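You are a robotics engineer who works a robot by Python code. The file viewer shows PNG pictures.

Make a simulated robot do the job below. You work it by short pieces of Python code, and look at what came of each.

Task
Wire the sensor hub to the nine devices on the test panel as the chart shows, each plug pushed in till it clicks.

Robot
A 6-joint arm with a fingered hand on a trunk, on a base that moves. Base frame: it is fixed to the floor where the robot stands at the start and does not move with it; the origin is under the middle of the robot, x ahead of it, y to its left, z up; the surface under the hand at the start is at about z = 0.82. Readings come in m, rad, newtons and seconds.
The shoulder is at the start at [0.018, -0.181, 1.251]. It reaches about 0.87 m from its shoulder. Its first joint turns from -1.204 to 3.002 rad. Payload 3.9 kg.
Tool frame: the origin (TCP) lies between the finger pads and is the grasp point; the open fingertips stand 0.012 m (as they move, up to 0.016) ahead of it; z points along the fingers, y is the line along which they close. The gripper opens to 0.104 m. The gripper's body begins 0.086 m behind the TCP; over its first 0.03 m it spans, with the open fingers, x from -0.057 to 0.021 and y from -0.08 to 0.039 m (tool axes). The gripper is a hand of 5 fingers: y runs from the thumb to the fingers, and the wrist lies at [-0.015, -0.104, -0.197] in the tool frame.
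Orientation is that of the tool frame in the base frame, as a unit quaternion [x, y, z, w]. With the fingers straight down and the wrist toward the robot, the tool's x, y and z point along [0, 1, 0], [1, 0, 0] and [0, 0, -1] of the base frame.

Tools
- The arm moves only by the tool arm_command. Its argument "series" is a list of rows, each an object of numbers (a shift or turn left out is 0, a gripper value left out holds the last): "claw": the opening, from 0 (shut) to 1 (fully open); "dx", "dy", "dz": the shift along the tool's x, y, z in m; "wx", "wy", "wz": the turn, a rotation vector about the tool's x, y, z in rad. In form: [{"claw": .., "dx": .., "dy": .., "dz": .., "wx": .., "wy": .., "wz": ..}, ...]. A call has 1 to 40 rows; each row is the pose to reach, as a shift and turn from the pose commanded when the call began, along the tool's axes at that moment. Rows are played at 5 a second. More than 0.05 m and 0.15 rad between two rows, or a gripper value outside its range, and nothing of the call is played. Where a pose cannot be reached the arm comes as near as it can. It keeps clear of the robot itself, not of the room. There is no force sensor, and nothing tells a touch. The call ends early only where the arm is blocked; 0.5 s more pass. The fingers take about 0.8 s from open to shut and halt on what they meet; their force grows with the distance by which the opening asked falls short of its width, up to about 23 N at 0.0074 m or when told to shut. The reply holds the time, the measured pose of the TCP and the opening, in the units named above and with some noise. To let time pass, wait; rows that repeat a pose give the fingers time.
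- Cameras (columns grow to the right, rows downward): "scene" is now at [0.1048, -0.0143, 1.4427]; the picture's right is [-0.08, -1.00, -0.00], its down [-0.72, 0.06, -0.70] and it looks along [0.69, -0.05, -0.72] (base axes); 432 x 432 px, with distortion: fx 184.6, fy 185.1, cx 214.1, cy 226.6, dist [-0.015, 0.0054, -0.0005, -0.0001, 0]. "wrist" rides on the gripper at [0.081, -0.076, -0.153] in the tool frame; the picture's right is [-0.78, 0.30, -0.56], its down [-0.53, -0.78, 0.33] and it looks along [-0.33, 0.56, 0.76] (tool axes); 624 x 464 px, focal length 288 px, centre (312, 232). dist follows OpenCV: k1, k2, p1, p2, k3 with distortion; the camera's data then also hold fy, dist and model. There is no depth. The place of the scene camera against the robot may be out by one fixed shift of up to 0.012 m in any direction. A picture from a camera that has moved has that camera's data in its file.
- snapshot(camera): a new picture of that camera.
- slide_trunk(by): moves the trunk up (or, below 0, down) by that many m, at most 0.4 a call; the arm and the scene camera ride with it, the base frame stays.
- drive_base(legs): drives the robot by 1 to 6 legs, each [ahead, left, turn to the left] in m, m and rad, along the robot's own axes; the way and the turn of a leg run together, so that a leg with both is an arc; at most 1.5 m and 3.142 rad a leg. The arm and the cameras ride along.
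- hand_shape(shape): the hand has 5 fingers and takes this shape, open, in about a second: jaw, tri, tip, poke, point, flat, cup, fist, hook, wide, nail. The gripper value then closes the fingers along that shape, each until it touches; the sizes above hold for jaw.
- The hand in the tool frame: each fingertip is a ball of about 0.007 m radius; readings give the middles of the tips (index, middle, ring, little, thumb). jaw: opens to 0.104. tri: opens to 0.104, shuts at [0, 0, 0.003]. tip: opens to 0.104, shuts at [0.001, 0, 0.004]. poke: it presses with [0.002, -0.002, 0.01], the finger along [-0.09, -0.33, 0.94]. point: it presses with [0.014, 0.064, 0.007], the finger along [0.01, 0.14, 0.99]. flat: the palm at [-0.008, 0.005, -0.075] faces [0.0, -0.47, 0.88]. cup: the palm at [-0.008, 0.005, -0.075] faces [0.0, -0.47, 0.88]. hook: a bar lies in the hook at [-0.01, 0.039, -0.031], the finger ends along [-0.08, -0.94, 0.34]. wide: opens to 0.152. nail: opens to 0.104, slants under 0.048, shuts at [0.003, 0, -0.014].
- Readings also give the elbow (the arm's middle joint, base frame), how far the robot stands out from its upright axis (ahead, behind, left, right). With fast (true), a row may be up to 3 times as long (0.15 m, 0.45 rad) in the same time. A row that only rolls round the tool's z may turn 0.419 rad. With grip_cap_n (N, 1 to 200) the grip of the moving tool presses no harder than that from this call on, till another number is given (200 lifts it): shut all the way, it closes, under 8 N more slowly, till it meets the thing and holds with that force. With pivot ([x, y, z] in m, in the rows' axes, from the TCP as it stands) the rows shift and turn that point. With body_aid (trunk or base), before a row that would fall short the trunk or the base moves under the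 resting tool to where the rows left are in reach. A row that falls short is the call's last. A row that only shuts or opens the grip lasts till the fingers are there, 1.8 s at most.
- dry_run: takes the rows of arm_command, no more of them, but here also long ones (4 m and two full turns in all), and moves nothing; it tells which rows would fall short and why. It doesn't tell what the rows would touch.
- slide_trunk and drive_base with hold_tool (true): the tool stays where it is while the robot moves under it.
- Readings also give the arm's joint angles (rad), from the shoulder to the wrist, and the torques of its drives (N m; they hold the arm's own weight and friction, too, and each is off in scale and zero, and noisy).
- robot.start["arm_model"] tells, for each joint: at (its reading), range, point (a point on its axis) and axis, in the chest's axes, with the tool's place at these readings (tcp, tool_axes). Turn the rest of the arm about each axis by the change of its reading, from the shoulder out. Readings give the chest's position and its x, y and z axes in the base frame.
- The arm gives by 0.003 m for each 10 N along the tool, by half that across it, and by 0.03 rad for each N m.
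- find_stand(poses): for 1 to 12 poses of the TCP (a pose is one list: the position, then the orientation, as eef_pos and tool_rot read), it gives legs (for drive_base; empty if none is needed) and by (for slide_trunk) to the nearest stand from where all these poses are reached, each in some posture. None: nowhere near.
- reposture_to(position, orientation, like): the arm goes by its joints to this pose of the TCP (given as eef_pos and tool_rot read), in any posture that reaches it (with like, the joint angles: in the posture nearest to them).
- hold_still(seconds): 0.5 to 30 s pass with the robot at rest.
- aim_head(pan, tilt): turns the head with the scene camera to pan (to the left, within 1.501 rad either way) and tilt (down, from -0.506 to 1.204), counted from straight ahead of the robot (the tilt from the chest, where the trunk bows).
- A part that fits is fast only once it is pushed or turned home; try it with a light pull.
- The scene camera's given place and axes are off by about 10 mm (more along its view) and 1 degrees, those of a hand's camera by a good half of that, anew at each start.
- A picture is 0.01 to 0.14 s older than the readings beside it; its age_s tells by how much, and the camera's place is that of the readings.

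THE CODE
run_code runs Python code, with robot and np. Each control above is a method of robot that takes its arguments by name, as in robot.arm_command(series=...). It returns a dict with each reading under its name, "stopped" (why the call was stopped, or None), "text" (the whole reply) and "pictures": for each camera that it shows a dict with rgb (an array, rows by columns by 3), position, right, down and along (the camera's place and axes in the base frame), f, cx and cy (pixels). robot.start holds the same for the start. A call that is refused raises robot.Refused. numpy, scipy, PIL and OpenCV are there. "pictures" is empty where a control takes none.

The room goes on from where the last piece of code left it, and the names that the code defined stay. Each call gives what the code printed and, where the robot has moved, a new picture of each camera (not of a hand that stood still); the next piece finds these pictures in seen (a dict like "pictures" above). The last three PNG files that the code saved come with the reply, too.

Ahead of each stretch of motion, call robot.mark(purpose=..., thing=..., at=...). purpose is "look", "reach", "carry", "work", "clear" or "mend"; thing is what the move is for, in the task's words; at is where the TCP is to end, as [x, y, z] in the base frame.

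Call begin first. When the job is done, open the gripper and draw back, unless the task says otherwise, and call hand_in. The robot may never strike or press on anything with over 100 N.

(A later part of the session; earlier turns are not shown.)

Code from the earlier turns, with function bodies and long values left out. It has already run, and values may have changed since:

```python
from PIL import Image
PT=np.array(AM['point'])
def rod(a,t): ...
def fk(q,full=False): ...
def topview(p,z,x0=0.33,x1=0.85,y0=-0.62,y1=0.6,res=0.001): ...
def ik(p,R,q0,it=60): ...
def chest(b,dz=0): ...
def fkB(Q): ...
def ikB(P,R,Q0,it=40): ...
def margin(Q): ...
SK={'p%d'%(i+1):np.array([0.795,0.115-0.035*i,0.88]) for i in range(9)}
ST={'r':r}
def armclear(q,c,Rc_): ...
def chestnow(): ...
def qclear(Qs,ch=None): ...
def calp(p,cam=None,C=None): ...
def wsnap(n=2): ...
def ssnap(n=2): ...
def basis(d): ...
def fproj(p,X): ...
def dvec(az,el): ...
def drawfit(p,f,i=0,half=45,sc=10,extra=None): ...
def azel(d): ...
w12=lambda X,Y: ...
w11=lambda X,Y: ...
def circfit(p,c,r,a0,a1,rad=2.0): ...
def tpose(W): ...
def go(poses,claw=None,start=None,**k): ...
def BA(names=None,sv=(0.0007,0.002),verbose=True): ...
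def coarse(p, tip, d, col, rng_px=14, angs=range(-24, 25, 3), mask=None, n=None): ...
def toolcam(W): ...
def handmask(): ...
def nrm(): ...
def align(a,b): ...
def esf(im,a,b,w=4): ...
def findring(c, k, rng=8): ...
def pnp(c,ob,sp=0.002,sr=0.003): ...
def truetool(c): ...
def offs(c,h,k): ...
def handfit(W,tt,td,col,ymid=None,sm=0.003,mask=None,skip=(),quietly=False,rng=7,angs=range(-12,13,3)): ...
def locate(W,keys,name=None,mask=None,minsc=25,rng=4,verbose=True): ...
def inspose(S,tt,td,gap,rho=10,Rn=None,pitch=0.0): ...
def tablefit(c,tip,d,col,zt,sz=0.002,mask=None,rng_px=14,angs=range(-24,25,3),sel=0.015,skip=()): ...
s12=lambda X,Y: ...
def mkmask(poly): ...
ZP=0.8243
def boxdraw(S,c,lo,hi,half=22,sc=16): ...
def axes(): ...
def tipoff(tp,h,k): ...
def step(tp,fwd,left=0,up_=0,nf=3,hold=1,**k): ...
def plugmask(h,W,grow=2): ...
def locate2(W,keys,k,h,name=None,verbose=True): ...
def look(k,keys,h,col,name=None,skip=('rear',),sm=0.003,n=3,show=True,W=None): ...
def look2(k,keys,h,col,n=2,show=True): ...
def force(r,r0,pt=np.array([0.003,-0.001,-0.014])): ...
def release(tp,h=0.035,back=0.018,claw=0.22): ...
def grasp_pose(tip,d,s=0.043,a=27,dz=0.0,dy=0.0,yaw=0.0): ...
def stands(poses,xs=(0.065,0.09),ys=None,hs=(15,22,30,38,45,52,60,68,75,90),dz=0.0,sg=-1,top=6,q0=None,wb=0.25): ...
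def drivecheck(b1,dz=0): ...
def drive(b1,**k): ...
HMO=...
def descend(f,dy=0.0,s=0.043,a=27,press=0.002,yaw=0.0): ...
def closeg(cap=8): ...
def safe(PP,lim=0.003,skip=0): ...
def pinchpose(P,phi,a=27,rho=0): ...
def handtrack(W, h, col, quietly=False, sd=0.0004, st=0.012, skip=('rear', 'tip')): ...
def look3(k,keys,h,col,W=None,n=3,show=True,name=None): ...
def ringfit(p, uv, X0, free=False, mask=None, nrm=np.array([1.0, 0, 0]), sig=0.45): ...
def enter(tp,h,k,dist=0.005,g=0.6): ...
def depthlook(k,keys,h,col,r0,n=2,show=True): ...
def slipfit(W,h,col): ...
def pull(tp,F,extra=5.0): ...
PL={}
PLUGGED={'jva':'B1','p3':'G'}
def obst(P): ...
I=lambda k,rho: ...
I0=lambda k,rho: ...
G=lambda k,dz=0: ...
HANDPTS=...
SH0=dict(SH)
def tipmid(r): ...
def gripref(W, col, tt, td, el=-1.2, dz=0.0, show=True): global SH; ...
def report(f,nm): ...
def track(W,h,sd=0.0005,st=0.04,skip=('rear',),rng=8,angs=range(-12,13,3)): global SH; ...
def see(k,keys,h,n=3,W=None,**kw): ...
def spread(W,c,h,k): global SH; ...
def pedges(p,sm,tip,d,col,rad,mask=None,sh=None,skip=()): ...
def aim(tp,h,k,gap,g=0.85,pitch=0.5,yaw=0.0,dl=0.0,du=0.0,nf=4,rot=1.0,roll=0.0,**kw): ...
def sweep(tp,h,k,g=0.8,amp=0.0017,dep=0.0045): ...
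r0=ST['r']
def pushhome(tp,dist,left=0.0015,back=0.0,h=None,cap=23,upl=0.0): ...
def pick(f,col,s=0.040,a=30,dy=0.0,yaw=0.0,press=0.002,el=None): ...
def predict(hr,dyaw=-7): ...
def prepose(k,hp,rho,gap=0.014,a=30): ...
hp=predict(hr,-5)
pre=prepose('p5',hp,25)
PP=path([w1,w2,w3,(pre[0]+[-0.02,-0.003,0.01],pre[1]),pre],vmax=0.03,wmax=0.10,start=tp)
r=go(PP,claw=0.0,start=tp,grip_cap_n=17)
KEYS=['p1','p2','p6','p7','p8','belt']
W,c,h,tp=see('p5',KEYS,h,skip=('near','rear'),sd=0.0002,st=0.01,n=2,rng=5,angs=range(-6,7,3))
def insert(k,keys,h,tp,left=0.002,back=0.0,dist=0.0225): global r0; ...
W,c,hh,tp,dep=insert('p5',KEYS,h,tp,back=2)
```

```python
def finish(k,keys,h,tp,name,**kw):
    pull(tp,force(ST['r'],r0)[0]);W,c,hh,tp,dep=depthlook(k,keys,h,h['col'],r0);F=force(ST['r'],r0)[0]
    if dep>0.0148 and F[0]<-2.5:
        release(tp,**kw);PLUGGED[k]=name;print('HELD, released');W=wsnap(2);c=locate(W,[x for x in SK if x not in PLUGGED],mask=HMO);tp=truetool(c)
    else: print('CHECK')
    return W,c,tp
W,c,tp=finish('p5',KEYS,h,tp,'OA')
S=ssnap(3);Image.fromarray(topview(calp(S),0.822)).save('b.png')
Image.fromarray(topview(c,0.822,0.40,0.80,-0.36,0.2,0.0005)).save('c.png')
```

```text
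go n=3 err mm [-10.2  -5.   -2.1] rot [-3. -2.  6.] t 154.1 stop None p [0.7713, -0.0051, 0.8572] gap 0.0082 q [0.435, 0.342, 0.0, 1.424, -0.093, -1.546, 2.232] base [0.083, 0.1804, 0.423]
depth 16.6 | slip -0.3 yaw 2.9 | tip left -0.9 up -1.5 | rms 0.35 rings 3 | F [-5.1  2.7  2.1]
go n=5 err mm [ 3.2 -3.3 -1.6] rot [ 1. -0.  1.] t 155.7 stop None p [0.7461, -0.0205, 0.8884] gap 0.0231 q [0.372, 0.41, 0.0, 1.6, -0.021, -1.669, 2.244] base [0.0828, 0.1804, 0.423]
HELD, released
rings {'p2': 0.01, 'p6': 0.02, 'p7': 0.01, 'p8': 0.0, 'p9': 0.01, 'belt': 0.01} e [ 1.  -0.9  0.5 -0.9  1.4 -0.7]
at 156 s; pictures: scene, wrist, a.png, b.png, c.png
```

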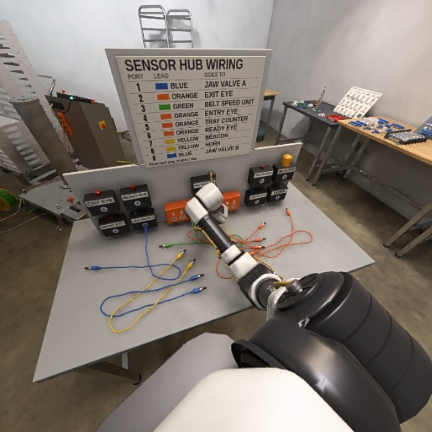

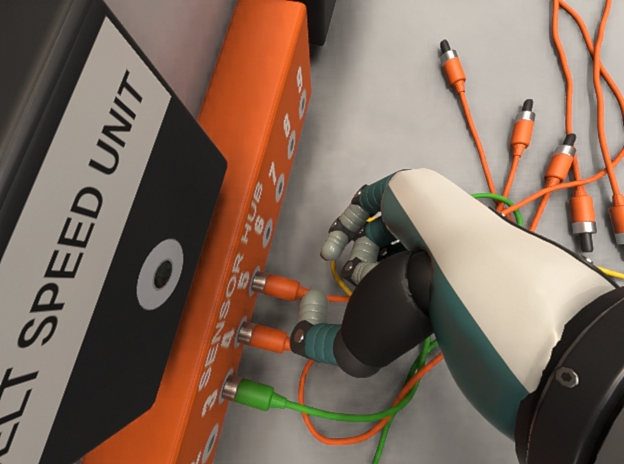

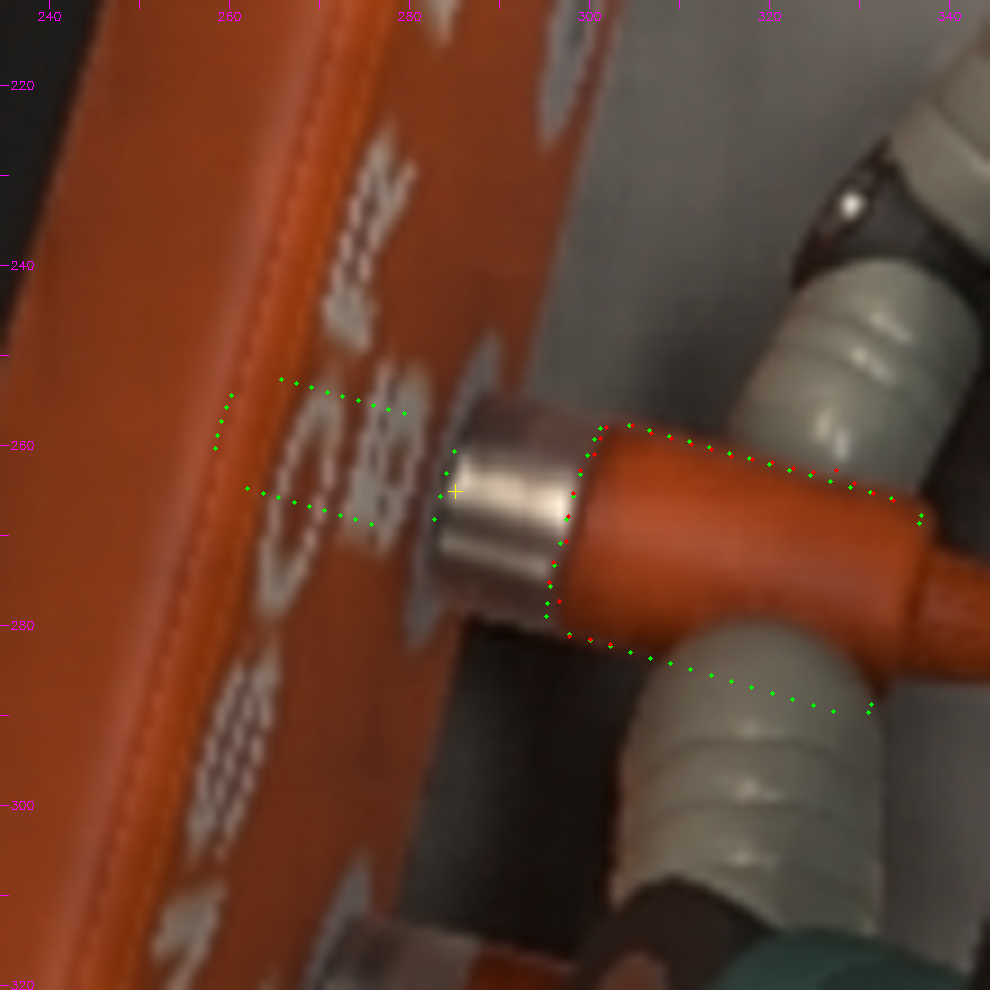

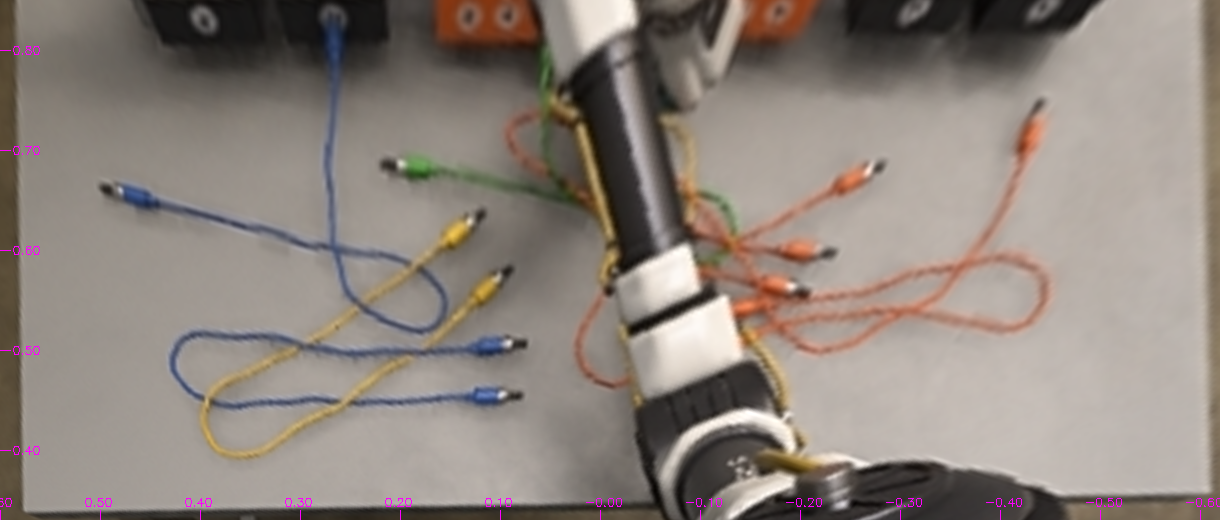

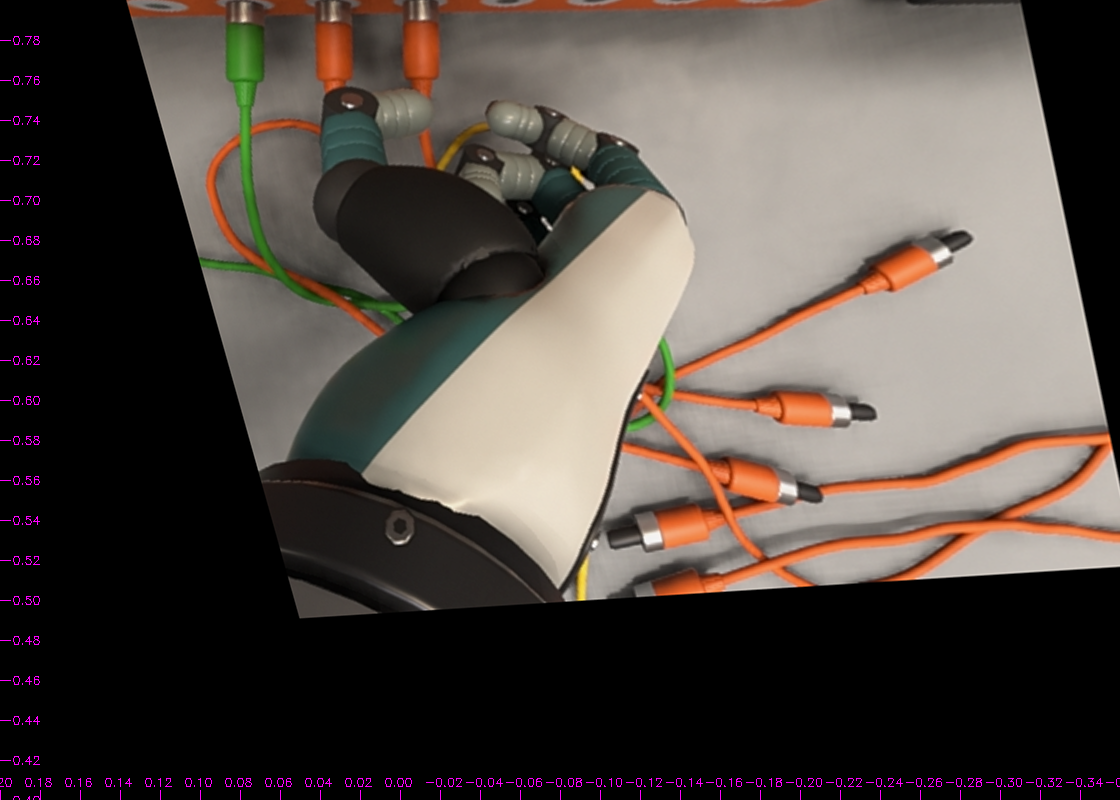

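```python
SH=dict(SH0)
def remeasure(c,k,col,tip,az,mask=HMO,rng_px=8,angs=range(-12,13,3)):
    f=tablefit(c,np.array([tip[0],tip[1],ZP]),dvec(np.radians(az),0),col,ZP,0.0005,mask=mask,rng_px=rng_px,angs=angs)
    PL[k]=(f['tip']*[1,1,0]+[0,0,ZP],dvec(np.arctan2(f['d'][1],f['d'][0]),0));return f
remeasure(c,'ODb','orange',(0.682,-0.285),-63);remeasure(c,'OCa','orange',(0.593,-0.237),-95);remeasure(c,'OCb','orange',(0.552,-0.21),-106);remeasure(c,'OBa','orange',(0.532,-0.104),99)
PL['OAb']=(np.array([0.75,-0.44,ZP]),dvec(np.radians(-18),0))
def I(k,rho,gap=-0.016): return prepose(k,hp,rho,gap)
def G(k,dz=0,yaw=0): return grasp_pose(*PL[k],s=0.04,a=30,dz=dz,yaw=yaw)
for dz in(0,0.1):
    print(dz);res=stands([G('OCa',yaw=10),G('OCa',0.04,yaw=10),I('p6',25),I('p6',25,0.03)],xs=(0.085,),dz=dz,top=6,wb=0.1)
```

```text
plug [ 0.6829 -0.2809  0.8239] z30 0.8240 [-63.   -0.1] n 56 rms 0.19 sc 2751 | in tool mid [-38.3 232.7 -68.5] [ 0.621  0.782 -0.055]
plug [ 0.595  -0.2342  0.8238] z30 0.8238 [-93.  -0.] n 68 rms 0.43 sc 2770 | in tool mid [-110.1  190.7  -87.7] [ 0.221  0.906 -0.36 ]
plug [ 0.554  -0.2076  0.824 ] z30 0.8239 [-103.3    0.3] n 67 rms 0.44 sc 2557 | in tool mid [-145.9  169.3  -97.2] [ 0.067  0.891 -0.449]
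plug [ 0.5314 -0.1032  0.8237] z30 0.8243 [102.   -1.1] n 0 rms nan sc 2370 | in tool mid [-173.5  142.9 -100. ] [-0.446 -0.865  0.231]
0
0.083 0.18 h24 m=-1.00 
0.085 -0.35 h90 m=0.06 [[-0.24, 1.16, 1.43, 1.72, -1.87, -1.65], [-0.4, 1.38, 1.52, 1.96, -1.72, -1.65], [0.01, 1.0, 1.42, 0.59, -1.71, -2.94], [-0.07, 1.0, 1.6, 0.62, -1.79, -2.79]]
0.1
0.083 0.18 h24 m=-1.00 
0.085 -0.23 h90 m=0.31 [[-0.5, 1.03, 1.33, 1.6, -1.64, -1.89], [-0.71, 1.26, 1.48, 1.85, -1.47, -1.86], [-0.54, 1.11, 1.5, 0.73, -1.28, -2.69], [-0.62, 1.12, 1.67, 0.7, -1.33, -2.54]]
0.085 -0.07 h75 m=0.28 [[-0.57, 1.02, 1.43, 1.43, -1.66, -2.03], [-0.8, 1.28, 1.58, 1.71, -1.46, -1.98], [-0.69, 1.16, 1.64, 0.64, -1.16, -2.72], [-0.82, 1.2, 1.81, 0.59, -1.18, -2.54]]
0.085 0.01 h68 m=0.14 [[-0.57, 1.01, 1.4, 1.33, -1.68, -2.15], [-0.81, 1.27, 1.55, 1.62, -1.48, -2.08], [-0.76, 1.2, 1.65, 0.61, -1.06, -2.76], [-1.01, 1.36, 1.82, 0.56, -0.99, -2.45]]
0.085 -0.27 h90 m=0.16 [[-0.32, 0.95, 1.26, 1.49, -1.76, -1.87], [-0.49, 1.14, 1.42, 1.71, -1.66, -1.8], [-0.27, 0.96, 1.38, 0.59, -1.42, -2.84], [-0.36, 0.95, 1.56, 0.57, -1.49, -2.71]]
0.085 -0.11 h75 m=0.11 [[-0.42, 0.95, 1.41, 1.35, -1.77, -1.99], [-0.6, 1.16, 1.56, 1.59, -1.64, -1.91], [-0.43, 0.98, 1.58, 0.53, -1.34, -2.89], [-0.53, 0.98, 1.75, 0.49, -1.39, -2.77]]
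0.085 0.09 h60 m=0.07 [[-0.47, 0.97, 1.3, 1.16, -1.74, -2.33], [-0.7, 1.19, 1.48, 1.43, -1.61, -2.22], [-0.71, 1.17, 1.61, 0.57, -1.02, -2.93], [-1.03, 1.37, 1.78, 0.51, -0.91, -2.54]]
at 156 s; pictures: none, as the robot has not moved
```

```python
PL['OBb']=(np.array([0.499,-0.10,ZP]),dvec(np.radians(100),0))
for k,t,az in[('B2a',(0.505,0.074),-88),('B2b',(0.454,0.077),-90),('Y1a',(0.637,0.115),-56),('Y1b',(0.582,0.088),-50),('Gb',(0.686,0.217),88),('B1a',(0.662,0.499),76)]: PL[k]=(np.array([*t,ZP]),dvec(np.radians(az),0))
for dz in(0,0.1):
    print('--- flipped, dz',dz);res=stands([G('OCa',yaw=10),G('OCa',0.04,yaw=10),I('p6',25),I('p6',25,0.03)],xs=(0.085,),dz=dz,top=4,wb=0.05,sg=1)
    print('Gb');res=stands([G('Gb'),I('belt',10)],xs=(0.085,),dz=dz,top=3,wb=0.05,sg=1)
```

```text
--- flipped, dz 0
0.083 0.18 h24 m=-1.00 
0.085 -0.19 h75 m=0.12 [[-0.32, 1.15, 1.21, -1.66, 1.89, 0.98], [-0.52, 1.36, 1.32, -1.4, 1.77, 1.03], [-0.15, 1.28, 1.42, -2.3, 1.48, 0.01], [-0.25, 1.33, 1.59, -2.26, 1.5, 0.18]]
0.085 0.33 h30 m=0.04 [[0.35, 1.03, 0.62, -2.82, 1.81, -0.22], [0.25, 1.12, 0.77, -2.69, 1.92, -0.19], [0.03, 1.2, 1.11, -2.27, 1.07, -1.02], [-0.4, 1.46, 1.3, -2.04, 0.87, -0.74]]
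0.085 -0.35 h90 m=0.07 [[-0.15, 1.09, 0.97, -1.66, 1.94, 1.05], [-0.28, 1.22, 1.09, -1.46, 1.9, 1.11], [0.06, 1.18, 1.13, -2.4, 1.57, -0.03], [-0.03, 1.2, 1.31, -2.35, 1.62, 0.12]]
0.085 -0.15 h68 m=0.00 [[-0.18, 1.07, 1.23, -1.85, 2.01, 0.93], [-0.28, 1.21, 1.32, -1.67, 1.97, 1.0], [-0.02, 1.16, 1.46, -2.45, 1.57, -0.12], [-0.12, 1.19, 1.63, -2.41, 1.61, 0.04]]
Gb
0.083 0.18 h24 m=-1.00 
0.085 0.53 h22 m=0.30 [[-0.05, 0.99, 0.91, -1.15, 0.71, 2.61], [0.46, 1.21, 0.91, -2.56, 1.19, -1.45]]
0.085 0.21 h38 m=0.29 [[-0.17, 0.97, 1.6, -2.35, 0.59, -2.14], [0.16, 1.27, 1.61, -2.55, 1.72, -0.68]]
0.085 0.57 h22 m=0.29 [[0.02, 0.99, 0.75, -1.08, 0.81, 2.47], [0.57, 1.2, 0.72, -2.57, 1.1, -1.6]]
--- flipped, dz 0.1
0.083 0.18 h24 m=-1.00 
0.085 -0.03 h68 m=0.27 [[-0.37, 1.0, 0.96, -1.93, 1.72, 0.63], [-0.53, 1.13, 1.11, -1.73, 1.69, 0.71], [-0.46, 1.24, 1.34, -2.33, 1.1, -0.02], [-0.59, 1.3, 1.52, -2.34, 1.11, 0.18]]
0.085 -0.23 h90 m=0.29 [[-0.41, 0.99, 0.86, -1.65, 1.68, 0.82], [-0.61, 1.13, 1.03, -1.43, 1.61, 0.89], [-0.47, 1.25, 1.16, -2.17, 1.14, 0.14], [-0.56, 1.28, 1.35, -2.19, 1.17, 0.32]]
0.085 -0.11 h75 m=0.27 [[-0.35, 0.98, 0.95, -1.87, 1.73, 0.73], [-0.51, 1.11, 1.11, -1.67, 1.7, 0.81], [-0.39, 1.2, 1.31, -2.34, 1.18, 0.03], [-0.5, 1.23, 1.49, -2.35, 1.21, 0.21]]
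0.085 0.21 h45 m=0.25 [[0.02, 0.96, 0.6, -2.48, 1.68, 0.08], [-0.15, 1.07, 0.8, -2.29, 1.75, 0.16], [-0.29, 1.16, 1.16, -2.34, 0.92, -0.59], [-0.54, 1.29, 1.35, -2.31, 0.86, -0.32]]
Gb
0.083 0.18 h24 m=-1.00 
0.085 0.49 h30 m=0.28 [[-0.09, 0.82, 0.71, -0.91, 0.61, 2.28], [-0.02, 1.29, 0.92, -2.36, 0.95, -1.15]]
0.085 0.45 h30 m=0.22 [[-0.12, 0.8, 0.84, -1.03, 0.52, 2.42], [-0.02, 1.27, 1.05, -2.44, 1.05, -1.03]]
0.085 0.41 h30 m=0.17 [[-0.12, 0.77, 0.93, -1.2, 0.47, 2.58], [0.02, 1.23, 1.17, -2.52, 1.16, -0.96]]
at 156 s; pictures: none, as the robot has not moved
```

```python
for nm,ps in[('Y1a p7',[G('Y1a'),G('Y1a',0.05),I('p7',25)]),('Y2a p8',[G('Y2a'),G('Y2a',0.05),I('p8',25)]),('B2a p9',[G('B2a'),G('B2a',0.05),I('p9',25)]),('ODb entry',[G('ODb'),G('ODb',0.05),I('entry',10)]),('entry',[I('entry',10),I('entry',10,0.04)]),('horn',[I('horn',10),I('horn',10,0.04)]),('beacon',[I('beacon',10),I('beacon',10,0.04)])]:
    print('---',nm);res=stands(ps,xs=(0.085,),dz=0.1,top=4,wb=0.0,hs=(22,30,45,60,68,75,82,90,100))
```

```text
--- Y1a p7
0.083 0.18 h24 m=-1.00 
0.085 0.41 h60 m=0.04 [[-0.51, 0.88, 1.5, 0.77, -1.78, -2.55], [-0.79, 1.21, 1.72, 1.11, -1.62, -2.34], [-0.87, 1.11, 0.7, 1.77, -0.34, 1.98]]
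--- Y2a p8
0.083 0.18 h24 m=0.46 [[-0.12, 0.76, 1.47, 1.57, -1.55, -1.09], [-0.21, 0.92, 1.64, 1.72, -1.47, -0.98], [0.38, 0.5, 1.05, 0.09, -1.15, 2.2]]
0.085 0.17 h30 m=0.47 [[-0.3, 0.89, 1.53, 1.73, -1.36, -1.09], [-0.43, 1.1, 1.7, 1.92, -1.22, -1.03], [0.21, 0.62, 1.18, 0.19, -1.17, 2.33]]
0.085 0.21 h30 m=0.38 [[-0.33, 0.95, 1.44, 1.82, -1.36, -1.2], [-0.5, 1.19, 1.61, 2.05, -1.21, -1.17], [0.18, 0.69, 1.14, 0.28, -1.11, 2.3]]
0.085 -0.03 h30 m=0.39 [[-0.02, 0.35, 1.67, 1.16, -1.58, -0.76], [-0.05, 0.42, 1.84, 1.23, -1.61, -0.61], [0.45, 0.2, 1.1, -0.25, -1.31, 2.41]]
--- B2a p9
0.083 0.18 h24 m=-1.00 
0.085 0.33 h60 m=0.01 [[-0.62, 0.94, 1.7, 1.26, -1.72, -1.92], [-0.9, 1.35, 1.87, 1.6, -1.39, -1.82], [-0.93, 1.12, 0.78, 1.69, -0.31, 2.12]]
--- ODb entry
0.083 0.18 h24 m=-1.00 
0.085 0.17 h60 m=0.07 [[-0.45, 0.95, 0.9, 0.88, -1.48, -2.91], [-0.85, 1.21, 1.21, 1.25, -1.38, -2.72], [0.79, 0.19, 0.42, -0.51, -1.41, 2.91]]
0.085 0.17 h68 m=0.01 [[-0.7, 0.98, 0.92, 1.12, -1.33, -2.86], [-1.14, 1.24, 1.21, 1.49, -1.15, -2.71], [0.59, 0.34, 0.72, -0.35, -1.55, 2.89]]
--- entry
0.083 0.18 h24 m=-1.00 
0.085 0.85 h30 m=0.47 [[0.19, 0.78, 0.82, 0.15, -0.88, 2.21], [-0.19, 0.89, 1.18, 0.24, -0.95, 2.46]]
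0.085 0.81 h30 m=0.51 [[0.16, 0.74, 0.95, 0.09, -0.98, 2.28], [-0.17, 0.84, 1.27, 0.17, -1.05, 2.49]]
0.085 0.77 h30 m=0.51 [[0.16, 0.69, 1.03, 0.02, -1.07, 2.32], [-0.13, 0.77, 1.34, 0.09, -1.15, 2.49]]
0.085 0.73 h30 m=0.53 [[0.19, 0.62, 1.09, -0.05, -1.14, 2.34], [-0.07, 0.68, 1.38, 0.01, -1.23, 2.48]]
--- horn
0.083 0.18 h24 m=-1.00 
0.085 0.05 h30 m=0.44 [[0.26, 0.75, 0.79, 0.09, -0.9, 2.2], [-0.11, 0.84, 1.17, 0.19, -1.0, 2.43]]
0.085 -0.07 h30 m=0.56 [[0.26, 0.58, 1.04, -0.1, -1.15, 2.32], [0.0, 0.63, 1.34, -0.04, -1.25, 2.44]]
0.085 -0.03 h30 m=0.55 [[0.24, 0.64, 0.99, -0.03, -1.08, 2.3], [-0.05, 0.71, 1.31, 0.04, -1.18, 2.45]]
0.085 0.01 h30 m=0.55 [[0.23, 0.7, 0.91, 0.04, -1.0, 2.26], [-0.09, 0.79, 1.25, 0.12, -1.09, 2.45]]
--- beacon
0.083 0.18 h24 m=0.23 [[0.59, 0.9, 0.58, 0.26, -0.91, 1.76], [-0.07, 1.14, 1.12, 0.57, -0.97, 2.15]]
0.085 -0.07 h30 m=0.46 [[0.18, 0.77, 1.44, 0.1, -1.49, 2.3], [-0.12, 0.93, 1.72, 0.25, -1.53, 2.54]]
0.085 -0.11 h30 m=0.37 [[0.25, 0.66, 1.45, -0.01, -1.55, 2.28], [0.01, 0.76, 1.72, 0.09, -1.63, 2.44]]
0.085 -0.07 h22 m=0.44 [[0.43, 0.52, 1.28, -0.14, -1.45, 2.1], [0.21, 0.59, 1.58, -0.06, -1.56, 2.19]]
0.085 -0.11 h22 m=0.40 [[0.47, 0.43, 1.29, -0.23, -1.49, 2.1], [0.26, 0.47, 1.58, -0.17, -1.61, 2.16]]
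at 156 s; pictures: none, as the robot has not moved
```

```python
YS=np.arange(0.92,-0.6,-0.04);HS=np.array([15,22,30,38,45,52,60,68,75,82,90])
def rmap(poses,sg,dz,x=0.085):
    B=np.array([(x,y,np.radians(h)) for h in HS for y in YS]);M=np.full(len(B),9.)
    C=np.array([chest(b,dz)[0] for b in B]);RC=np.array([chest(b,dz)[1] for b in B]);Q0=None
    for p,R in poses:
        P=np.einsum('nji,nj->ni',RC,p-C);RR=RC.transpose(0,2,1)@R;wc=P+RR@np.array([-0.015,-0.104,-0.197])
        idx=np.where((np.linalg.norm(wc-PT[1],axis=1)<0.68)&(M>0))[0];best=np.full(len(B),-1.);bq=np.zeros((len(B),7))
        for q5,q7 in([(-1,2),(0.5,1),(1.5,-1),(1,-2.3),(-0.3,2.7)] if sg<0 else [(-2,0),(-2.3,-1.5),(-1.5,1.5),(2.3,-1),(-1,2.4),(2,-2.2)]):
            if not len(idx): break
            Q,ok=ikB(P[idx],RR[idx],np.tile([0.0,0.9,0,1.2,q5,sg*1.3,q7],(len(idx),1)),35)
            m=np.where(ok&(Q[:,5]*sg>0.3),np.minimum(margin(Q),np.minimum(1.42-Q[:,1],Q[:,1]+0.1)+0.1),-1);u=m>best[idx];best[idx[u]]=m[u];bq[idx[u]]=Q[u]
        M=np.minimum(M,best);Q0=bq if Q0 is None else Q0
    return M.reshape(len(HS),len(YS)),Q0.reshape(len(HS),len(YS),7)
def showr(nm,M,Q,lim=0.14):
    s=nm.ljust(7)
    for i,h_ in enumerate(HS):
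        j=np.where(M[i]>lim)[0]
        if not len(j) or h_ in(15,38,52,68,82): continue
        for seg in np.split(j,np.where((np.diff(j)>1)|(np.abs(np.diff(Q[i,j,6]))>2))[0]+1):
            m=seg[len(seg)//2];s+=' | h%d %.2f..%.2f q5 %.1f q7 %.1f'%(h_,YS[seg[-1]],YS[seg[0]],Q[i,m,4],Q[i,m,6])
    print(s)
RHO=dict(p6=25,p7=25,p8=25,p9=25,p1=-25,p2=-25)
import time;t0=time.time()
for k in['OCa','ODb','Y1a','B2a','Y2a','OAb','Gb','B1a','OBb']: showr(k,*rmap([G(k),G(k,0.04)],1,0.1))
for k in['p7','p1','entry','ready','belt','jvb','horn','beacon']: showr(k,*rmap([I(k,RHO.get(k,10)),I(k,RHO.get(k,10),0.035)],1,0.1))
print(time.time()-t0)
```

```text
OCa     | h60 -0.00..0.16 q5 -2.0 q7 0.5 | h75 -0.16..-0.00 q5 -1.7 q7 0.7 | h90 -0.32..-0.16 q5 -1.6 q7 0.9
ODb     | h60 -0.04..0.16 q5 -2.3 q7 0.1 | h75 -0.16..-0.00 q5 -2.0 q7 0.3 | h90 -0.32..-0.16 q5 -1.9 q7 0.5
Y1a     | h45 0.48..0.68 q5 -2.5 q7 -0.0 | h60 0.36..0.48 q5 -2.3 q7 0.3 | h75 0.20..0.32 q5 -2.1 q7 0.5 | h90 0.08..0.16 q5 -1.9 q7 0.6
B2a     | h30 0.60..0.64 q5 -2.6 q7 0.1 | h45 0.44..0.64 q5 -2.1 q7 0.4 | h60 0.28..0.36 q5 -1.9 q7 0.8 | h75 0.12..0.24 q5 -1.8 q7 1.1 | h90 -0.04..0.08 q5 -1.7 q7 1.2
Y2a     | h22 -0.20..0.32 q5 -1.9 q7 1.9 | h30 -0.28..0.32 q5 -1.8 q7 2.0 | h45 0.32..0.32 q5 -0.8 q7 1.1 | h45 -0.40..0.16 q5 -1.8 q7 2.2 | h60 -0.44..-0.04 q5 -1.7 q7 2.3 | h75 -0.52..-0.16 q5 -1.7 q7 2.4 | h90 -0.56..-0.36 q5 -1.5 q7 2.4
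OAb     | h22 -0.36..-0.20 q5 2.5 q7 -0.7 | h30 -0.40..-0.28 q5 2.5 q7 -0.6 | h45 0.04..0.08 q5 -2.7 q7 -0.5 | h45 -0.48..-0.44 q5 2.6 q7 -0.4 | h60 -0.20..-0.08 q5 -2.6 q7 -0.1 | h75 -0.40..-0.28 q5 -2.6 q7 0.1 | h90 -0.56..-0.44 q5 -2.5 q7 0.1
Gb      | h22 0.44..0.48 q5 -1.4 q7 2.5 | h22 0.12..0.12 q5 -2.6 q7 -2.9 | h30 0.44..0.52 q5 -0.9 q7 2.3 | h30 0.12..0.20 q5 -2.4 q7 -2.7 | h45 0.08..0.12 q5 -2.7 q7 -2.2
B1a     | h22 0.84..0.88 q5 -1.0 q7 2.4 | h22 0.52..0.60 q5 -2.5 q7 -2.5 | h30 0.52..0.56 q5 -2.7 q7 -2.2 | h45 0.08..0.08 q5 2.5 q7 -1.6
OBb     | h22 0.24..0.32 q5 -0.5 q7 1.8 | h30 0.32..0.32 q5 -0.3 q7 1.7 | h30 -0.20..-0.12 q5 -2.5 q7 -2.7
p7      | h22 0.28..0.32 q5 -2.7 q7 -1.3 | h22 -0.16..-0.16 q5 2.7 q7 -0.7 | h30 0.20..0.36 q5 -2.5 q7 -1.1 | h45 0.04..0.20 q5 -2.5 q7 -0.6 | h60 -0.08..-0.00 q5 -2.5 q7 -0.2 | h75 -0.24..-0.12 q5 -2.5 q7 -0.1 | h90 -0.40..-0.28 q5 -2.6 q7 -0.1
p1      | h22 0.32..0.56 q5 2.2 q7 -0.9 | h30 0.24..0.60 q5 2.3 q7 -0.9 | h45 0.16..0.36 q5 2.3 q7 -0.8 | h75 0.40..0.44 q5 -2.7 q7 -0.1 | h90 0.16..0.28 q5 -2.6 q7 -0.1
entry   | h22 0.36..0.48 q5 2.5 q7 -0.8 | h30 0.84..0.88 q5 -2.7 q7 -1.2 | h30 0.32..0.40 q5 2.6 q7 -0.8 | h45 0.84..0.88 q5 -2.2 q7 -0.9 | h45 0.64..0.76 q5 -2.6 q7 -0.5 | h45 0.24..0.28 q5 2.6 q7 -0.6 | h60 0.48..0.56 q5 -2.5 q7 -0.2 | h75 0.32..0.40 q5 -2.5 q7 -0.0 | h90 0.16..0.28 q5 -2.5 q7 -0.0
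ready   | h22 0.76..0.80 q5 -2.7 q7 -1.3 | h22 0.28..0.32 q5 2.5 q7 -1.1 | h30 0.60..0.60 q5 -2.7 q7 -0.9 | h30 0.20..0.20 q5 2.5 q7 -1.0 | h60 0.28..0.28 q5 -2.6 q7 -0.3 | h75 0.16..0.16 q5 -2.4 q7 -0.1
belt    | h22 0.48..0.56 q5 -2.7 q7 -1.4 | h22 -0.00..0.08 q5 2.6 q7 -1.1 | h30 -0.08..-0.04 q5 2.5 q7 -0.9 | h45 0.16..0.16 q5 -2.6 q7 -0.5 | h45 -0.24..-0.24 q5 2.5 q7 -0.6 | h60 -0.00..-0.00 q5 -2.6 q7 -0.3 | h75 -0.12..-0.12 q5 -2.5 q7 -0.1 | h90 -0.24..-0.24 q5 -2.3 q7 -0.0
jvb     | h22 -0.28..-0.20 q5 2.6 q7 -0.9 | h30 0.20..0.20 q5 -2.7 q7 -1.3 | h30 -0.32..-0.24 q5 2.6 q7 -0.8 | h45 -0.00..0.20 q5 -2.5 q7 -0.6 | h45 -0.40..-0.40 q5 2.7 q7 -0.6 | h60 -0.16..-0.12 q5 -2.6 q7 -0.3 | h75 -0.36..-0.24 q5 -2.6 q7 -0.1 | h90 -0.48..-0.40 q5 -2.4 q7 -0.0
horn    | h22 -0.40..-0.32 q5 2.6 q7 -0.9 | h30 0.08..0.08 q5 -2.7 q7 -1.3 | h30 -0.44..-0.36 q5 2.6 q7 -0.8 | h45 -0.12..0.08 q5 -2.5 q7 -0.6 | h45 -0.52..-0.52 q5 2.6 q7 -0.6 | h60 -0.28..-0.24 q5 -2.6 q7 -0.3 | h75 -0.48..-0.36 q5 -2.6 q7 -0.1 | h90 -0.56..-0.52 q5 -2.4 q7 -0.0
beacon  | h22 0.12..0.16 q5 -2.7 q7 -1.4 | h22 -0.40..-0.32 q5 2.6 q7 -1.1 | h30 -0.04..-0.04 q5 -2.7 q7 -0.9 | h30 -0.48..-0.44 q5 2.5 q7 -0.9 | h45 -0.24..-0.24 q5 -2.7 q7 -0.6 | h60 -0.40..-0.36 q5 -2.7 q7 -0.4 | h75 -0.52..-0.52 q5 -2.5 q7 -0.2
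20.956839323043823
at 156 s; pictures: none, as the robot has not moved
```

```python
for k in['OCa','ODb','Y1a','B2a','Y2a','OAb','Gb','B1a','OBb']: showr(k,*rmap([G(k),G(k,0.04)],-1,0.1))
for k in['p7','p9','p2','entry','ready','belt','jvb','horn','beacon']: showr(k,*rmap([I(k,RHO.get(k,10)),I(k,RHO.get(k,10),0.035)],-1,0.1))
print('flipped, rho 25 / dz 0')
for k in['entry','ready','beacon']: showr(k,*rmap([I(k,25),I(k,25,0.035)],1,0.1))
for k in['p7','entry','ready','beacon']: showr(k,*rmap([I(k,25),I(k,25,0.035)],1,0.0))
for k in['OCa','ODb','Y1a','B2a']: showr(k,*rmap([G(k),G(k,0.04)],1,0.0))
```

```text
OCa     | h60 0.04..0.24 q5 1.3 q7 -2.3 | h75 -0.16..-0.04 q5 1.5 q7 -1.9 | h90 -0.32..-0.20 q5 1.6 q7 -1.8
ODb     | h60 0.04..0.12 q5 0.8 q7 -2.7 | h75 -0.12..-0.04 q5 1.1 q7 -2.4 | h90 -0.28..-0.20 q5 1.3 q7 -2.3
Y1a     | h60 0.40..0.44 q5 0.7 q7 -2.5 | h75 0.24..0.28 q5 1.0 q7 -2.3 | h90 0.12..0.16 q5 1.2 q7 -2.1
B2a     | h45 0.48..0.64 q5 1.1 q7 -2.5 | h60 0.32..0.36 q5 1.2 q7 -1.9 | h75 0.12..0.20 q5 1.4 q7 -1.7 | h90 -0.04..0.04 q5 1.5 q7 -1.5
Y2a     | h22 -0.12..0.36 q5 1.4 q7 -1.0 | h30 -0.16..0.36 q5 1.5 q7 -0.9 | h45 0.36..0.36 q5 2.3 q7 -1.9 | h45 -0.32..0.08 q5 1.2 q7 -0.6 | h60 -0.48..-0.08 q5 1.1 q7 -0.4 | h75 -0.56..-0.24 q5 1.1 q7 -0.2 | h90 -0.56..-0.40 q5 1.2 q7 -0.1
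OAb     | h22 -0.28..0.04 q5 -0.6 q7 2.5 | h30 -0.36..0.08 q5 -0.5 q7 2.6 | h45 0.12..0.12 q5 0.2 q7 2.6 | h45 -0.40..-0.12 q5 -0.4 q7 2.8 | h75 -0.32..-0.28 q5 0.5 q7 -2.9 | h90 -0.52..-0.44 q5 0.6 q7 -2.7
Gb      | h22 0.12..0.56 q5 0.7 q7 0.4 | h30 0.56..0.56 q5 2.1 q7 -0.6 | h30 0.04..0.40 q5 0.4 q7 0.7 | h45 -0.12..0.20 q5 -0.0 q7 1.1 | h60 -0.20..0.12 q5 -0.2 q7 1.5 | h75 -0.28..0.04 q5 -0.2 q7 1.8 | h90 -0.32..-0.08 q5 -0.2 q7 2.1
B1a     | h22 0.92..0.92 q5 1.9 q7 -0.5 | h22 0.44..0.76 q5 0.3 q7 0.8 | h30 0.92..0.92 q5 2.4 q7 -0.7 | h30 0.40..0.64 q5 0.1 q7 1.1 | h45 0.24..0.52 q5 -0.3 q7 1.4 | h60 0.08..0.48 q5 -0.4 q7 1.8 | h75 -0.00..0.36 q5 -0.4 q7 2.0 | h90 -0.04..0.24 q5 -0.3 q7 2.3
OBb     | h22 -0.12..0.04 q5 0.6 q7 0.4 | h30 -0.16..-0.04 q5 0.4 q7 0.5 | h45 -0.24..-0.16 q5 0.0 q7 0.9 | h60 -0.40..-0.24 q5 -0.3 q7 1.3 | h75 -0.56..-0.24 q5 -0.4 q7 1.7 | h90 -0.56..-0.36 q5 -0.5 q7 2.1
p7      | h22 -0.00..0.36 q5 -0.1 q7 2.2 | h30 -0.08..0.40 q5 0.1 q7 2.4 | h45 -0.24..0.04 q5 -0.2 q7 2.6 | h75 -0.12..-0.12 q5 0.6 q7 -2.8 | h90 -0.28..-0.24 q5 0.7 q7 -2.7
p9      | h22 -0.08..0.28 q5 -0.1 q7 2.2 | h30 -0.16..0.32 q5 0.1 q7 2.4 | h45 -0.32..-0.00 q5 -0.2 q7 2.6 | h75 -0.20..-0.20 q5 0.6 q7 -2.8 | h90 -0.36..-0.32 q5 0.7 q7 -2.8
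p2      | h30 0.32..0.48 q5 -1.0 q7 2.6 | h45 0.20..0.56 q5 -0.7 q7 2.6 | h60 0.12..0.32 q5 -0.6 q7 2.7
entry   | h22 0.48..0.84 q5 -0.4 q7 2.3 | h30 0.40..0.88 q5 -0.2 q7 2.4 | h45 0.92..0.92 q5 0.7 q7 2.3 | h45 0.28..0.60 q5 -0.3 q7 2.6 | h60 0.20..0.36 q5 -0.3 q7 2.8 | h75 0.44..0.44 q5 0.6 q7 -2.7 | h90 0.24..0.28 q5 0.6 q7 -2.8
ready   | h22 0.36..0.84 q5 -0.1 q7 2.1 | h30 0.28..0.64 q5 -0.3 q7 2.2 | h45 0.12..0.16 q5 -0.6 q7 2.6 | h60 -0.00..-0.00 q5 -0.5 q7 2.8
belt    | h22 0.08..0.56 q5 -0.1 q7 2.1 | h30 -0.00..0.36 q5 -0.3 q7 2.2 | h45 -0.16..-0.08 q5 -0.6 q7 2.5 | h60 -0.28..-0.28 q5 -0.5 q7 2.8 | h90 -0.24..-0.24 q5 0.8 q7 -2.9
jvb     | h22 -0.20..0.16 q5 -0.4 q7 2.3 | h30 -0.28..0.20 q5 -0.3 q7 2.4 | h45 -0.36..-0.04 q5 -0.3 q7 2.6 | h60 -0.44..-0.32 q5 -0.4 q7 2.8 | h75 -0.24..-0.24 q5 0.6 q7 -2.9 | h90 -0.40..-0.36 q5 0.7 q7 -2.8
horn    | h22 -0.32..0.04 q5 -0.4 q7 2.3 | h30 -0.40..0.08 q5 -0.3 q7 2.4 | h45 0.12..0.12 q5 0.6 q7 2.3 | h45 -0.48..-0.16 q5 -0.3 q7 2.6 | h60 -0.56..-0.44 q5 -0.4 q7 2.8 | h90 -0.52..-0.48 q5 0.7 q7 -2.8
beacon  | h22 -0.28..0.16 q5 -0.2 q7 2.1 | h30 -0.36..-0.00 q5 -0.3 q7 2.2 | h45 -0.24..-0.24 q5 0.1 q7 2.6 | h45 -0.56..-0.48 q5 -0.6 q7 2.5
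flipped, rho 25 / dz 0
entry   | h22 0.76..0.80 q5 -2.7 q7 -1.3 | h22 0.32..0.32 q5 2.7 q7 -0.8 | h30 0.68..0.80 q5 -2.5 q7 -1.0 | h30 0.24..0.24 q5 2.7 q7 -0.6 | h45 0.52..0.64 q5 -2.5 q7 -0.5 | h60 0.36..0.48 q5 -2.6 q7 -0.2 | h75 0.20..0.32 q5 -2.6 q7 -0.1 | h90 0.08..0.20 q5 -2.5 q7 -0.0
ready   | h22 0.56..0.76 q5 -2.5 q7 -1.2 | h30 0.48..0.56 q5 -2.5 q7 -0.8 | h30 0.12..0.12 q5 2.7 q7 -0.8 | h45 0.32..0.36 q5 -2.7 q7 -0.5 | h60 0.20..0.24 q5 -2.6 q7 -0.2 | h75 0.04..0.08 q5 -2.6 q7 -0.2 | h90 -0.08..-0.04 q5 -2.6 q7 -0.1
beacon  | h22 -0.08..0.12 q5 -2.5 q7 -1.3 | h30 -0.16..-0.08 q5 -2.5 q7 -0.9 | h30 -0.56..-0.56 q5 2.7 q7 -0.8 | h45 -0.32..-0.28 q5 -2.6 q7 -0.5 | h60 -0.48..-0.44 q5 -2.7 q7 -0.3 | h75 -0.56..-0.56 q5 -2.3 q7 -0.0
p7      | h22 0.24..0.40 q5 -2.5 q7 -1.3 | h30 0.16..0.24 q5 -2.5 q7 -0.9 | h30 -0.24..-0.24 q5 2.7 q7 -0.7 | h45 -0.00..0.04 q5 -2.6 q7 -0.5 | h60 -0.16..-0.12 q5 -2.7 q7 -0.3 | h75 -0.28..-0.24 q5 -2.6 q7 -0.1 | h90 -0.44..-0.36 q5 -2.5 q7 -0.1
entry   | h22 0.68..0.88 q5 -2.5 q7 -1.2 | h30 0.60..0.68 q5 -2.6 q7 -0.8 | h30 0.24..0.24 q5 2.7 q7 -0.8 | h45 0.44..0.48 q5 -2.7 q7 -0.5 | h60 0.32..0.36 q5 -2.6 q7 -0.3 | h75 0.16..0.24 q5 -2.5 q7 -0.1 | h90 0.04..0.08 q5 -2.6 q7 -0.1
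ready   | h22 0.52..0.60 q5 -2.6 q7 -1.1 | h30 0.44..0.48 q5 -2.7 q7 -0.8 | h45 0.32..0.32 q5 -2.5 q7 -0.5 | h60 0.20..0.20 q5 -2.4 q7 -0.2
beacon  | h22 -0.12..-0.04 q5 -2.6 q7 -1.1 | h30 -0.20..-0.16 q5 -2.6 q7 -0.9 | h45 -0.32..-0.32 q5 -2.4 q7 -0.5
OCa    
ODb     | h45 0.12..0.16 q5 -2.4 q7 -0.0
Y1a     | h30 0.64..0.76 q5 -2.6 q7 -0.3
B2a     | h22 0.72..0.72 q5 -2.7 q7 -0.2 | h75 0.08..0.08 q5 -1.6 q7 1.3 | h90 -0.04..-0.04 q5 -1.4 q7 1.4
at 156 s; pictures: none, as the robot has not moved
```

```python
B1=np.array([0.085,0.205,np.radians(46)]);DZ=0.1;ch1=chest(B1,DZ)
def sol(pose,q0,ch=None):
    c_,R_=ch or chestnow();q,ok=ik(R_.T@(pose[0]-c_),R_.T@pose[1],q0);return q,ok
qg,ok=sol(G('OCa',yaw=10),[0.02,0.96,0,0.6,-2.48,1.68,0.08],ch1);print(qg.round(2),ok,armclear(qg,*ch1))
qi,ok=sol(I('p6',25),[-0.29,1.16,0,1.16,-2.34,0.92,-0.59],ch1);print(qi.round(2),ok,armclear(qi,*ch1))
def tcpq(q,ch): p,R=fk(q);return ch[0]+ch[1]@p,ch[1]@R
def flipcheck(qS,qE,ch):
    Q=np.linspace(qS,qE,30);P=np.array([tcpq(q,ch)[0] for q in Q]);a,b=P[0],P[-1];t=np.clip((P-a)@(b-a)/((b-a)@(b-a)),0,1)
    return dict(dev=np.linalg.norm(P-a-t[:,None]*(b-a),axis=1).max().round(3),sink=(min(a[2],b[2])-P[:,2].min()).round(3),clear=qclear(Q,ch),xmax=P[:,0].max().round(3),S=a.round(3),E=b.round(3))
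q0=np.array(ST['r']['joint angles'])
for PS in[[0.55,-0.2,0.92],[0.5,-0.25,0.92],[0.55,-0.3,0.9],[0.6,-0.35,0.9]]:
  for az in(0,-30):
    qS,ok=sol(pinchpose(PS,az,30,10),q0)
    if not ok or qS[1]>1.4: print(PS,az,'no');continue
    for dzE in(0.05,0.07):
        qE,ok2=sol(G('OCa',dzE,yaw=10),qg,ch1);print(PS,az,qS.round(2),dzE,ok2,flipcheck(qS,qE,ch1))
print(qE.round(2))
```

```text
[-0.02  0.97  0.    0.62 -2.44  1.68  0.1 ] True (np.float64(0.05347328536980969), np.float64(0.0031367047425706705))
[-0.32  1.18  0.    1.17 -2.32  0.91 -0.56] True (np.float64(0.04896367996787118), np.float64(0.013283932902686927))
[0.55, -0.2, 0.92] 0 no
[0.55, -0.2, 0.92] -30 no
[0.5, -0.25, 0.92] 0 no
[0.5, -0.25, 0.92] -30 no
[0.55, -0.3, 0.9] 0 no
[0.55, -0.3, 0.9] -30 no
[0.6, -0.35, 0.9] 0 no
[0.6, -0.35, 0.9] -30 no
Traceback (most recent call last):
  File "code124", line 17, in <module>
    print(qE.round(2))
          ^^
NameError: name 'qE' is not defined
at 156 s; pictures: none, as the robot has not moved
```

```python
def clearB(Q,ch):
    c_,R_=ch;P,R,pts,axs=fkB(Q);P=P@R_.T+c_;R=R_@R;pts=pts@R_.T+c_;a5=axs[:,3]@R_.T
    j6=pts[:,4];j5=pts[:,3]+a5*((j6-pts[:,3])*a5).sum(1)[:,None]
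    A=[(pts[:,2],0.06),(pts[:,3],0.05),((pts[:,3]+j5)/2,0.05),(j5,0.05),(j6,0.05)]+[(P+R@np.array(x),r_) for x,r_ in HANDPTS]
    return np.min([obst(x)-r_ for x,r_ in A],0),P
qh,ok=sol(G('OCa',0.035,yaw=10),qg,ch1);b0=np.array(ST['r']['robot x, y, heading']);ch0=chestnow()
chs=[chest(b0+(B1-b0)*t,DZ) for t in(0,0.33,0.66,1)]+[chest(b0,0.05)]
wj=np.array([1.5,1.5,0,1.2,0.5,0.6,0.3])
def evalp(qS,qE):
    if margin(qS)<0.15 or margin(qE)<0.15 or qS[1]>1.35 or qE[1]>1.35 or qS[5]>-0.5 or qE[5]<0.5: return 99,None
    c1,P1=clearB(np.linspace(q0,qS,8)[1:],ch0);c2=min(clearB(qS[None],x)[0][0] for x in chs);c3,P=clearB(np.linspace(qS,qE,16),ch1);c4,P4=clearB(np.linspace(qE,qh,6),ch1)
    a,b=P[0],P[-1];t=np.clip((P-a)@(b-a)/((b-a)@(b-a)),0,1);dev=np.linalg.norm(P-a-t[:,None]*(b-a),axis=1).max();sink=min(a[2],b[2])-P[:,2].min()
    pen=20*(max(0,0.03-c1.min())+max(0,0.05-c2)+max(0,0.08-c3.min())+max(0,0.03-c4.min())+max(0,dev-0.18)+max(0,sink-0.03))
    L=np.linalg.norm(wj*(qS-q0))+np.linalg.norm(wj*(qE-qS))+np.linalg.norm(wj*(qh-qE))
    return L+pen,dict(c1=c1.min().round(3),c2=round(c2,3),c3=c3.min().round(3),c4=c4.min().round(3),dev=dev.round(3),sink=sink.round(3),S=a.round(3),E=b.round(3),S0=P1[-1].round(3),xmax=P[:,0].max().round(3),zmax=P[:,2].max().round(3))
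rg=np.random.default_rng(1);best=(99,);m7=np.array([1,1,0,1,1,1,1.])
for it in range(2500):
    if it<300 or best[0]==99: qS=q0+m7*rg.normal(0,0.4,7);qE=qh+m7*rg.normal(0,0.4,7)
    else: s_=rg.choice([0.15,0.06,0.02]);qS=best[2]+m7*rg.normal(0,s_,7);qE=best[3]+m7*rg.normal(0,s_,7)
    v,inf=evalp(qS,qE)
    if v<best[0]: best=(v,inf,qS,qE)
print(best[0],best[1],best[2].round(2),best[3].round(2),qh.round(2),np.linalg.norm(wj*(qh-q0)))
```

```text
4.199449294879145 {'c1': np.float64(0.032), 'c2': np.float64(0.069), 'c3': np.float64(0.081), 'c4': np.float64(0.03), 'dev': np.float64(0.108), 'sink': np.float64(0.0), 'S': array([0.691, 0.374, 1.138]), 'E': array([0.684, 0.205, 0.918]), 'S0': array([0.708, 0.115, 1.036]), 'xmax': np.float64(0.722), 'zmax': np.float64(1.244)} [ 0.13  0.29  0.    2.12 -0.14 -1.11  1.76] [-0.    0.96  0.    1.6  -2.32  1.41 -0.49] [-0.17  1.07  0.    0.79 -2.28  1.74  0.17] 2.8990636780216743
at 156 s; pictures: none, as the robot has not moved
```

```python
chA=chest(b0,DZ)
def evalp(qS,qE,mode):
    if margin(qS)<0.15 or margin(qE)<0.15 or qS[1]>1.35 or qE[1]>1.35 or qS[5]>-0.5 or qE[5]<0.5: return 99,None
    c1,P1=clearB(np.linspace(q0,qS,8),ch0);chf=[ch1,chA][mode];qd=[qS,qE][mode]
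    c2=min([clearB(qd[None],x)[0][0] for x in chs[:4]]+[clearB(qS[None],x)[0][0] for x in(chs[4],ch0)]);c3,P=clearB(np.linspace(qS,qE,16),chf);c4,P4=clearB(np.linspace(qE,qh,6),ch1)
    a,b=P[0],P[-1];t=np.clip((P-a)@(b-a)/((b-a)@(b-a)),0,1);dev=np.linalg.norm(P-a-t[:,None]*(b-a),axis=1).max();sink=min(a[2],b[2])-P[:,2].min()
    pen=20*(max(0,0.03-c1[1:].min())+max(0,0.06-c2)+max(0,0.11-c3.min())+max(0,0.03-c4.min())+max(0,dev-0.17)+max(0,sink-0.02))
    ln=lambda P:np.linalg.norm(np.diff(P,axis=0),axis=1).sum()
    L=np.linalg.norm(wj*(qS-q0))+np.linalg.norm(wj*(qE-qS))+np.linalg.norm(wj*(qh-qE))+2*(ln(P1)+ln(P)+ln(P4))
    return L+pen,dict(c1=c1[1:].min().round(3),c2=round(c2,3),c3=c3.min().round(3),c4=c4.min().round(3),dev=dev.round(3),sink=sink.round(3),S0=P1[-1].round(3),S=a.round(3),E=b.round(3),E1=P4[0].round(3),xmax=P[:,0].max().round(3),zmax=P[:,2].max().round(3),ln=np.round([ln(P1),ln(P),ln(P4)],2))
BEST=[];seed=best
for mode in(0,1):
    best=(99,)
    for it in range(2200):
        if it==0: qS,qE=seed[2],seed[3]
        elif it<400 or best[0]==99: qS=q0+m7*rg.normal(0,0.45,7);qE=qh+m7*rg.normal(0,0.45,7)
        else: s_=rg.choice([0.2,0.08,0.03]);qS=best[2]+m7*rg.normal(0,s_,7)*(rg.random(7)<0.5);qE=best[3]+m7*rg.normal(0,s_,7)*(rg.random(7)<0.5)
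        v,inf=evalp(qS,qE,mode)
        if v<best[0]: best=(v,inf,qS,qE)
    print(mode,best[0],best[1],best[2].round(2),best[3].round(2));BEST.append(best)
```

```text
0 5.907540769922808 {'c1': np.float64(0.032), 'c2': np.float64(0.09), 'c3': np.float64(0.111), 'c4': np.float64(0.03), 'dev': np.float64(0.066), 'sink': np.float64(0.0), 'S0': array([0.675, 0.073, 0.999]), 'S': array([0.676, 0.323, 1.1  ]), 'E': array([0.618, 0.254, 0.963]), 'E1': array([0.618, 0.254, 0.963]), 'xmax': np.float64(0.677), 'zmax': np.float64(1.126), 'ln': array([0.17, 0.28, 0.5 ])} [-0.19  0.48  0.    2.06 -0.54 -0.6   1.56] [-0.16  1.07  0.    1.62 -1.6   1.18 -0.11]
1 5.377182882922721 {'c1': np.float64(0.032), 'c2': np.float64(0.062), 'c3': np.float64(0.11), 'c4': np.float64(0.03), 'dev': np.float64(0.039), 'sink': np.float64(0.0), 'S0': array([0.689, 0.02 , 0.959]), 'S': array([0.689, 0.018, 1.06 ]), 'E': array([ 0.677, -0.06 ,  0.966]), 'E1': array([0.726, 0.202, 0.966]), 'xmax': np.float64(0.703), 'zmax': np.float64(1.063), 'ln': array([0.18, 0.18, 0.46])} [-0.27  0.64  0.    1.89 -0.84 -0.5   1.49] [-0.15  1.15  0.    1.42 -1.54  0.96  0.15]
at 156 s; pictures: none, as the robot has not moved
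```

```python
_,inf,qS,qE=BEST[1]
def holdcheck(pose,q,b0,b1,dz):
    out=[]
    for t in np.linspace(0,1,8):
        ch=chest(b0+(b1-b0)*t,dz);q,ok=sol(pose,q,ch);out.append((ok,margin(q),q[1],min(armclear(q,*ch))))
    o=np.array(out,float);return bool(o[:,0].all()),o[:,1].min().round(2),o[:,2].max().round(2),o[:,3].min().round(3),q
pE=tcpq(qE,chA);print(pE[1].round(2),tcpq(qS,chA)[1].round(2));print(holdcheck(pE,qE,b0,B1,DZ))
for P_,az,a_,rho in[([0.65,-0.1,0.93],-40,30,0),([0.65,-0.1,0.93],-20,40,10),([0.65,-0.05,0.95],-30,50,0),([0.65,-0.05,0.95],-30,60,0),([0.65,0.0,0.95],-20,60,0),([0.66,0.0,0.95],-10,60,10)]:
    pe=pinchpose(P_,az,a_,rho);q,ok=sol(pe,qE,chA);print(P_,az,a_,ok,q.round(2),holdcheck(pe,q,b0,B1,DZ)[:4],flipcheck(qS,q,chA))
```

```text
[[ 0.03 -0.6   0.8 ]
 [-0.9   0.34  0.28]
 [-0.44 -0.72 -0.53]] [[-0.11  0.67  0.74]
 [ 0.99  0.06  0.09]
 [ 0.01  0.74 -0.67]]
(False, np.float64(-0.1), np.float64(1.51), np.float64(0.012), array([-1.0315,  1.3657,  0.    ,  1.2575, -0.4312,  0.3509, -0.4169]))
[0.65, -0.1, 0.93] -40 30 False [ 0.32  0.58  0.    1.56 -2.86  2.01 -0.61] (False, np.float64(0.0), np.float64(1.27), np.float64(0.083)) {'dev': np.float64(0.166), 'sink': np.float64(0.004), 'clear': array([0.139, 0.084]), 'xmax': np.float64(0.692), 'S': array([0.689, 0.018, 1.06 ]), 'E': array([0.635, 0.013, 0.922])}
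[0.65, -0.1, 0.93] -20 40 False [ 0.05  0.73  0.    1.78 -2.86  1.76 -0.51] (False, np.float64(0.0), np.float64(1.79), np.float64(0.087)) {'dev': np.float64(0.163), 'sink': np.float64(0.002), 'clear': array([0.185, 0.069]), 'xmax': np.float64(0.689), 'S': array([0.689, 0.018, 1.06 ]), 'E': array([ 0.616, -0.037,  0.907])}
[0.65, -0.05, 0.95] -30 50 False [ 0.11  0.45  0.    2.09 -2.86  2.01 -0.7 ] (False, np.float64(0.0), np.float64(1.06), np.float64(0.096)) {'dev': np.float64(0.173), 'sink': np.float64(0.0), 'clear': array([0.185, 0.112]), 'xmax': np.float64(0.689), 'S': array([0.689, 0.018, 1.06 ]), 'E': array([0.548, 0.127, 0.966])}
[0.65, -0.05, 0.95] -30 60 False [-0.    0.42  0.    2.26 -2.86  2.01 -0.7 ] (False, np.float64(0.0), np.float64(0.96), np.float64(0.082)) {'dev': np.float64(0.173), 'sink': np.float64(0.0), 'clear': array([0.185, 0.112]), 'xmax': np.float64(0.689), 'S': array([0.689, 0.018, 1.06 ]), 'E': array([0.499, 0.143, 0.973])}
[0.65, 0.0, 0.95] -20 60 False [-0.08  0.36  0.    2.38 -2.86  2.   -0.88] (False, np.float64(0.0), np.float64(0.88), np.float64(0.085)) {'dev': np.float64(0.17), 'sink': np.float64(0.0), 'clear': array([0.185, 0.112]), 'xmax': np.float64(0.689), 'S': array([0.689, 0.018, 1.06 ]), 'E': array([0.455, 0.17 , 0.982])}
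[0.66, 0.0, 0.95] -10 60 False [-0.04  0.46  0.    2.17 -2.86  1.76 -0.61] (False, np.float64(0.0), np.float64(1.07), np.float64(0.082)) {'dev': np.float64(0.164), 'sink': np.float64(0.0), 'clear': array([0.185, 0.112]), 'xmax': np.float64(0.689), 'S': array([0.689, 0.018, 1.06 ]), 'E': array([0.536, 0.143, 0.955])}
at 156 s; pictures: none, as the robot has not moved
```

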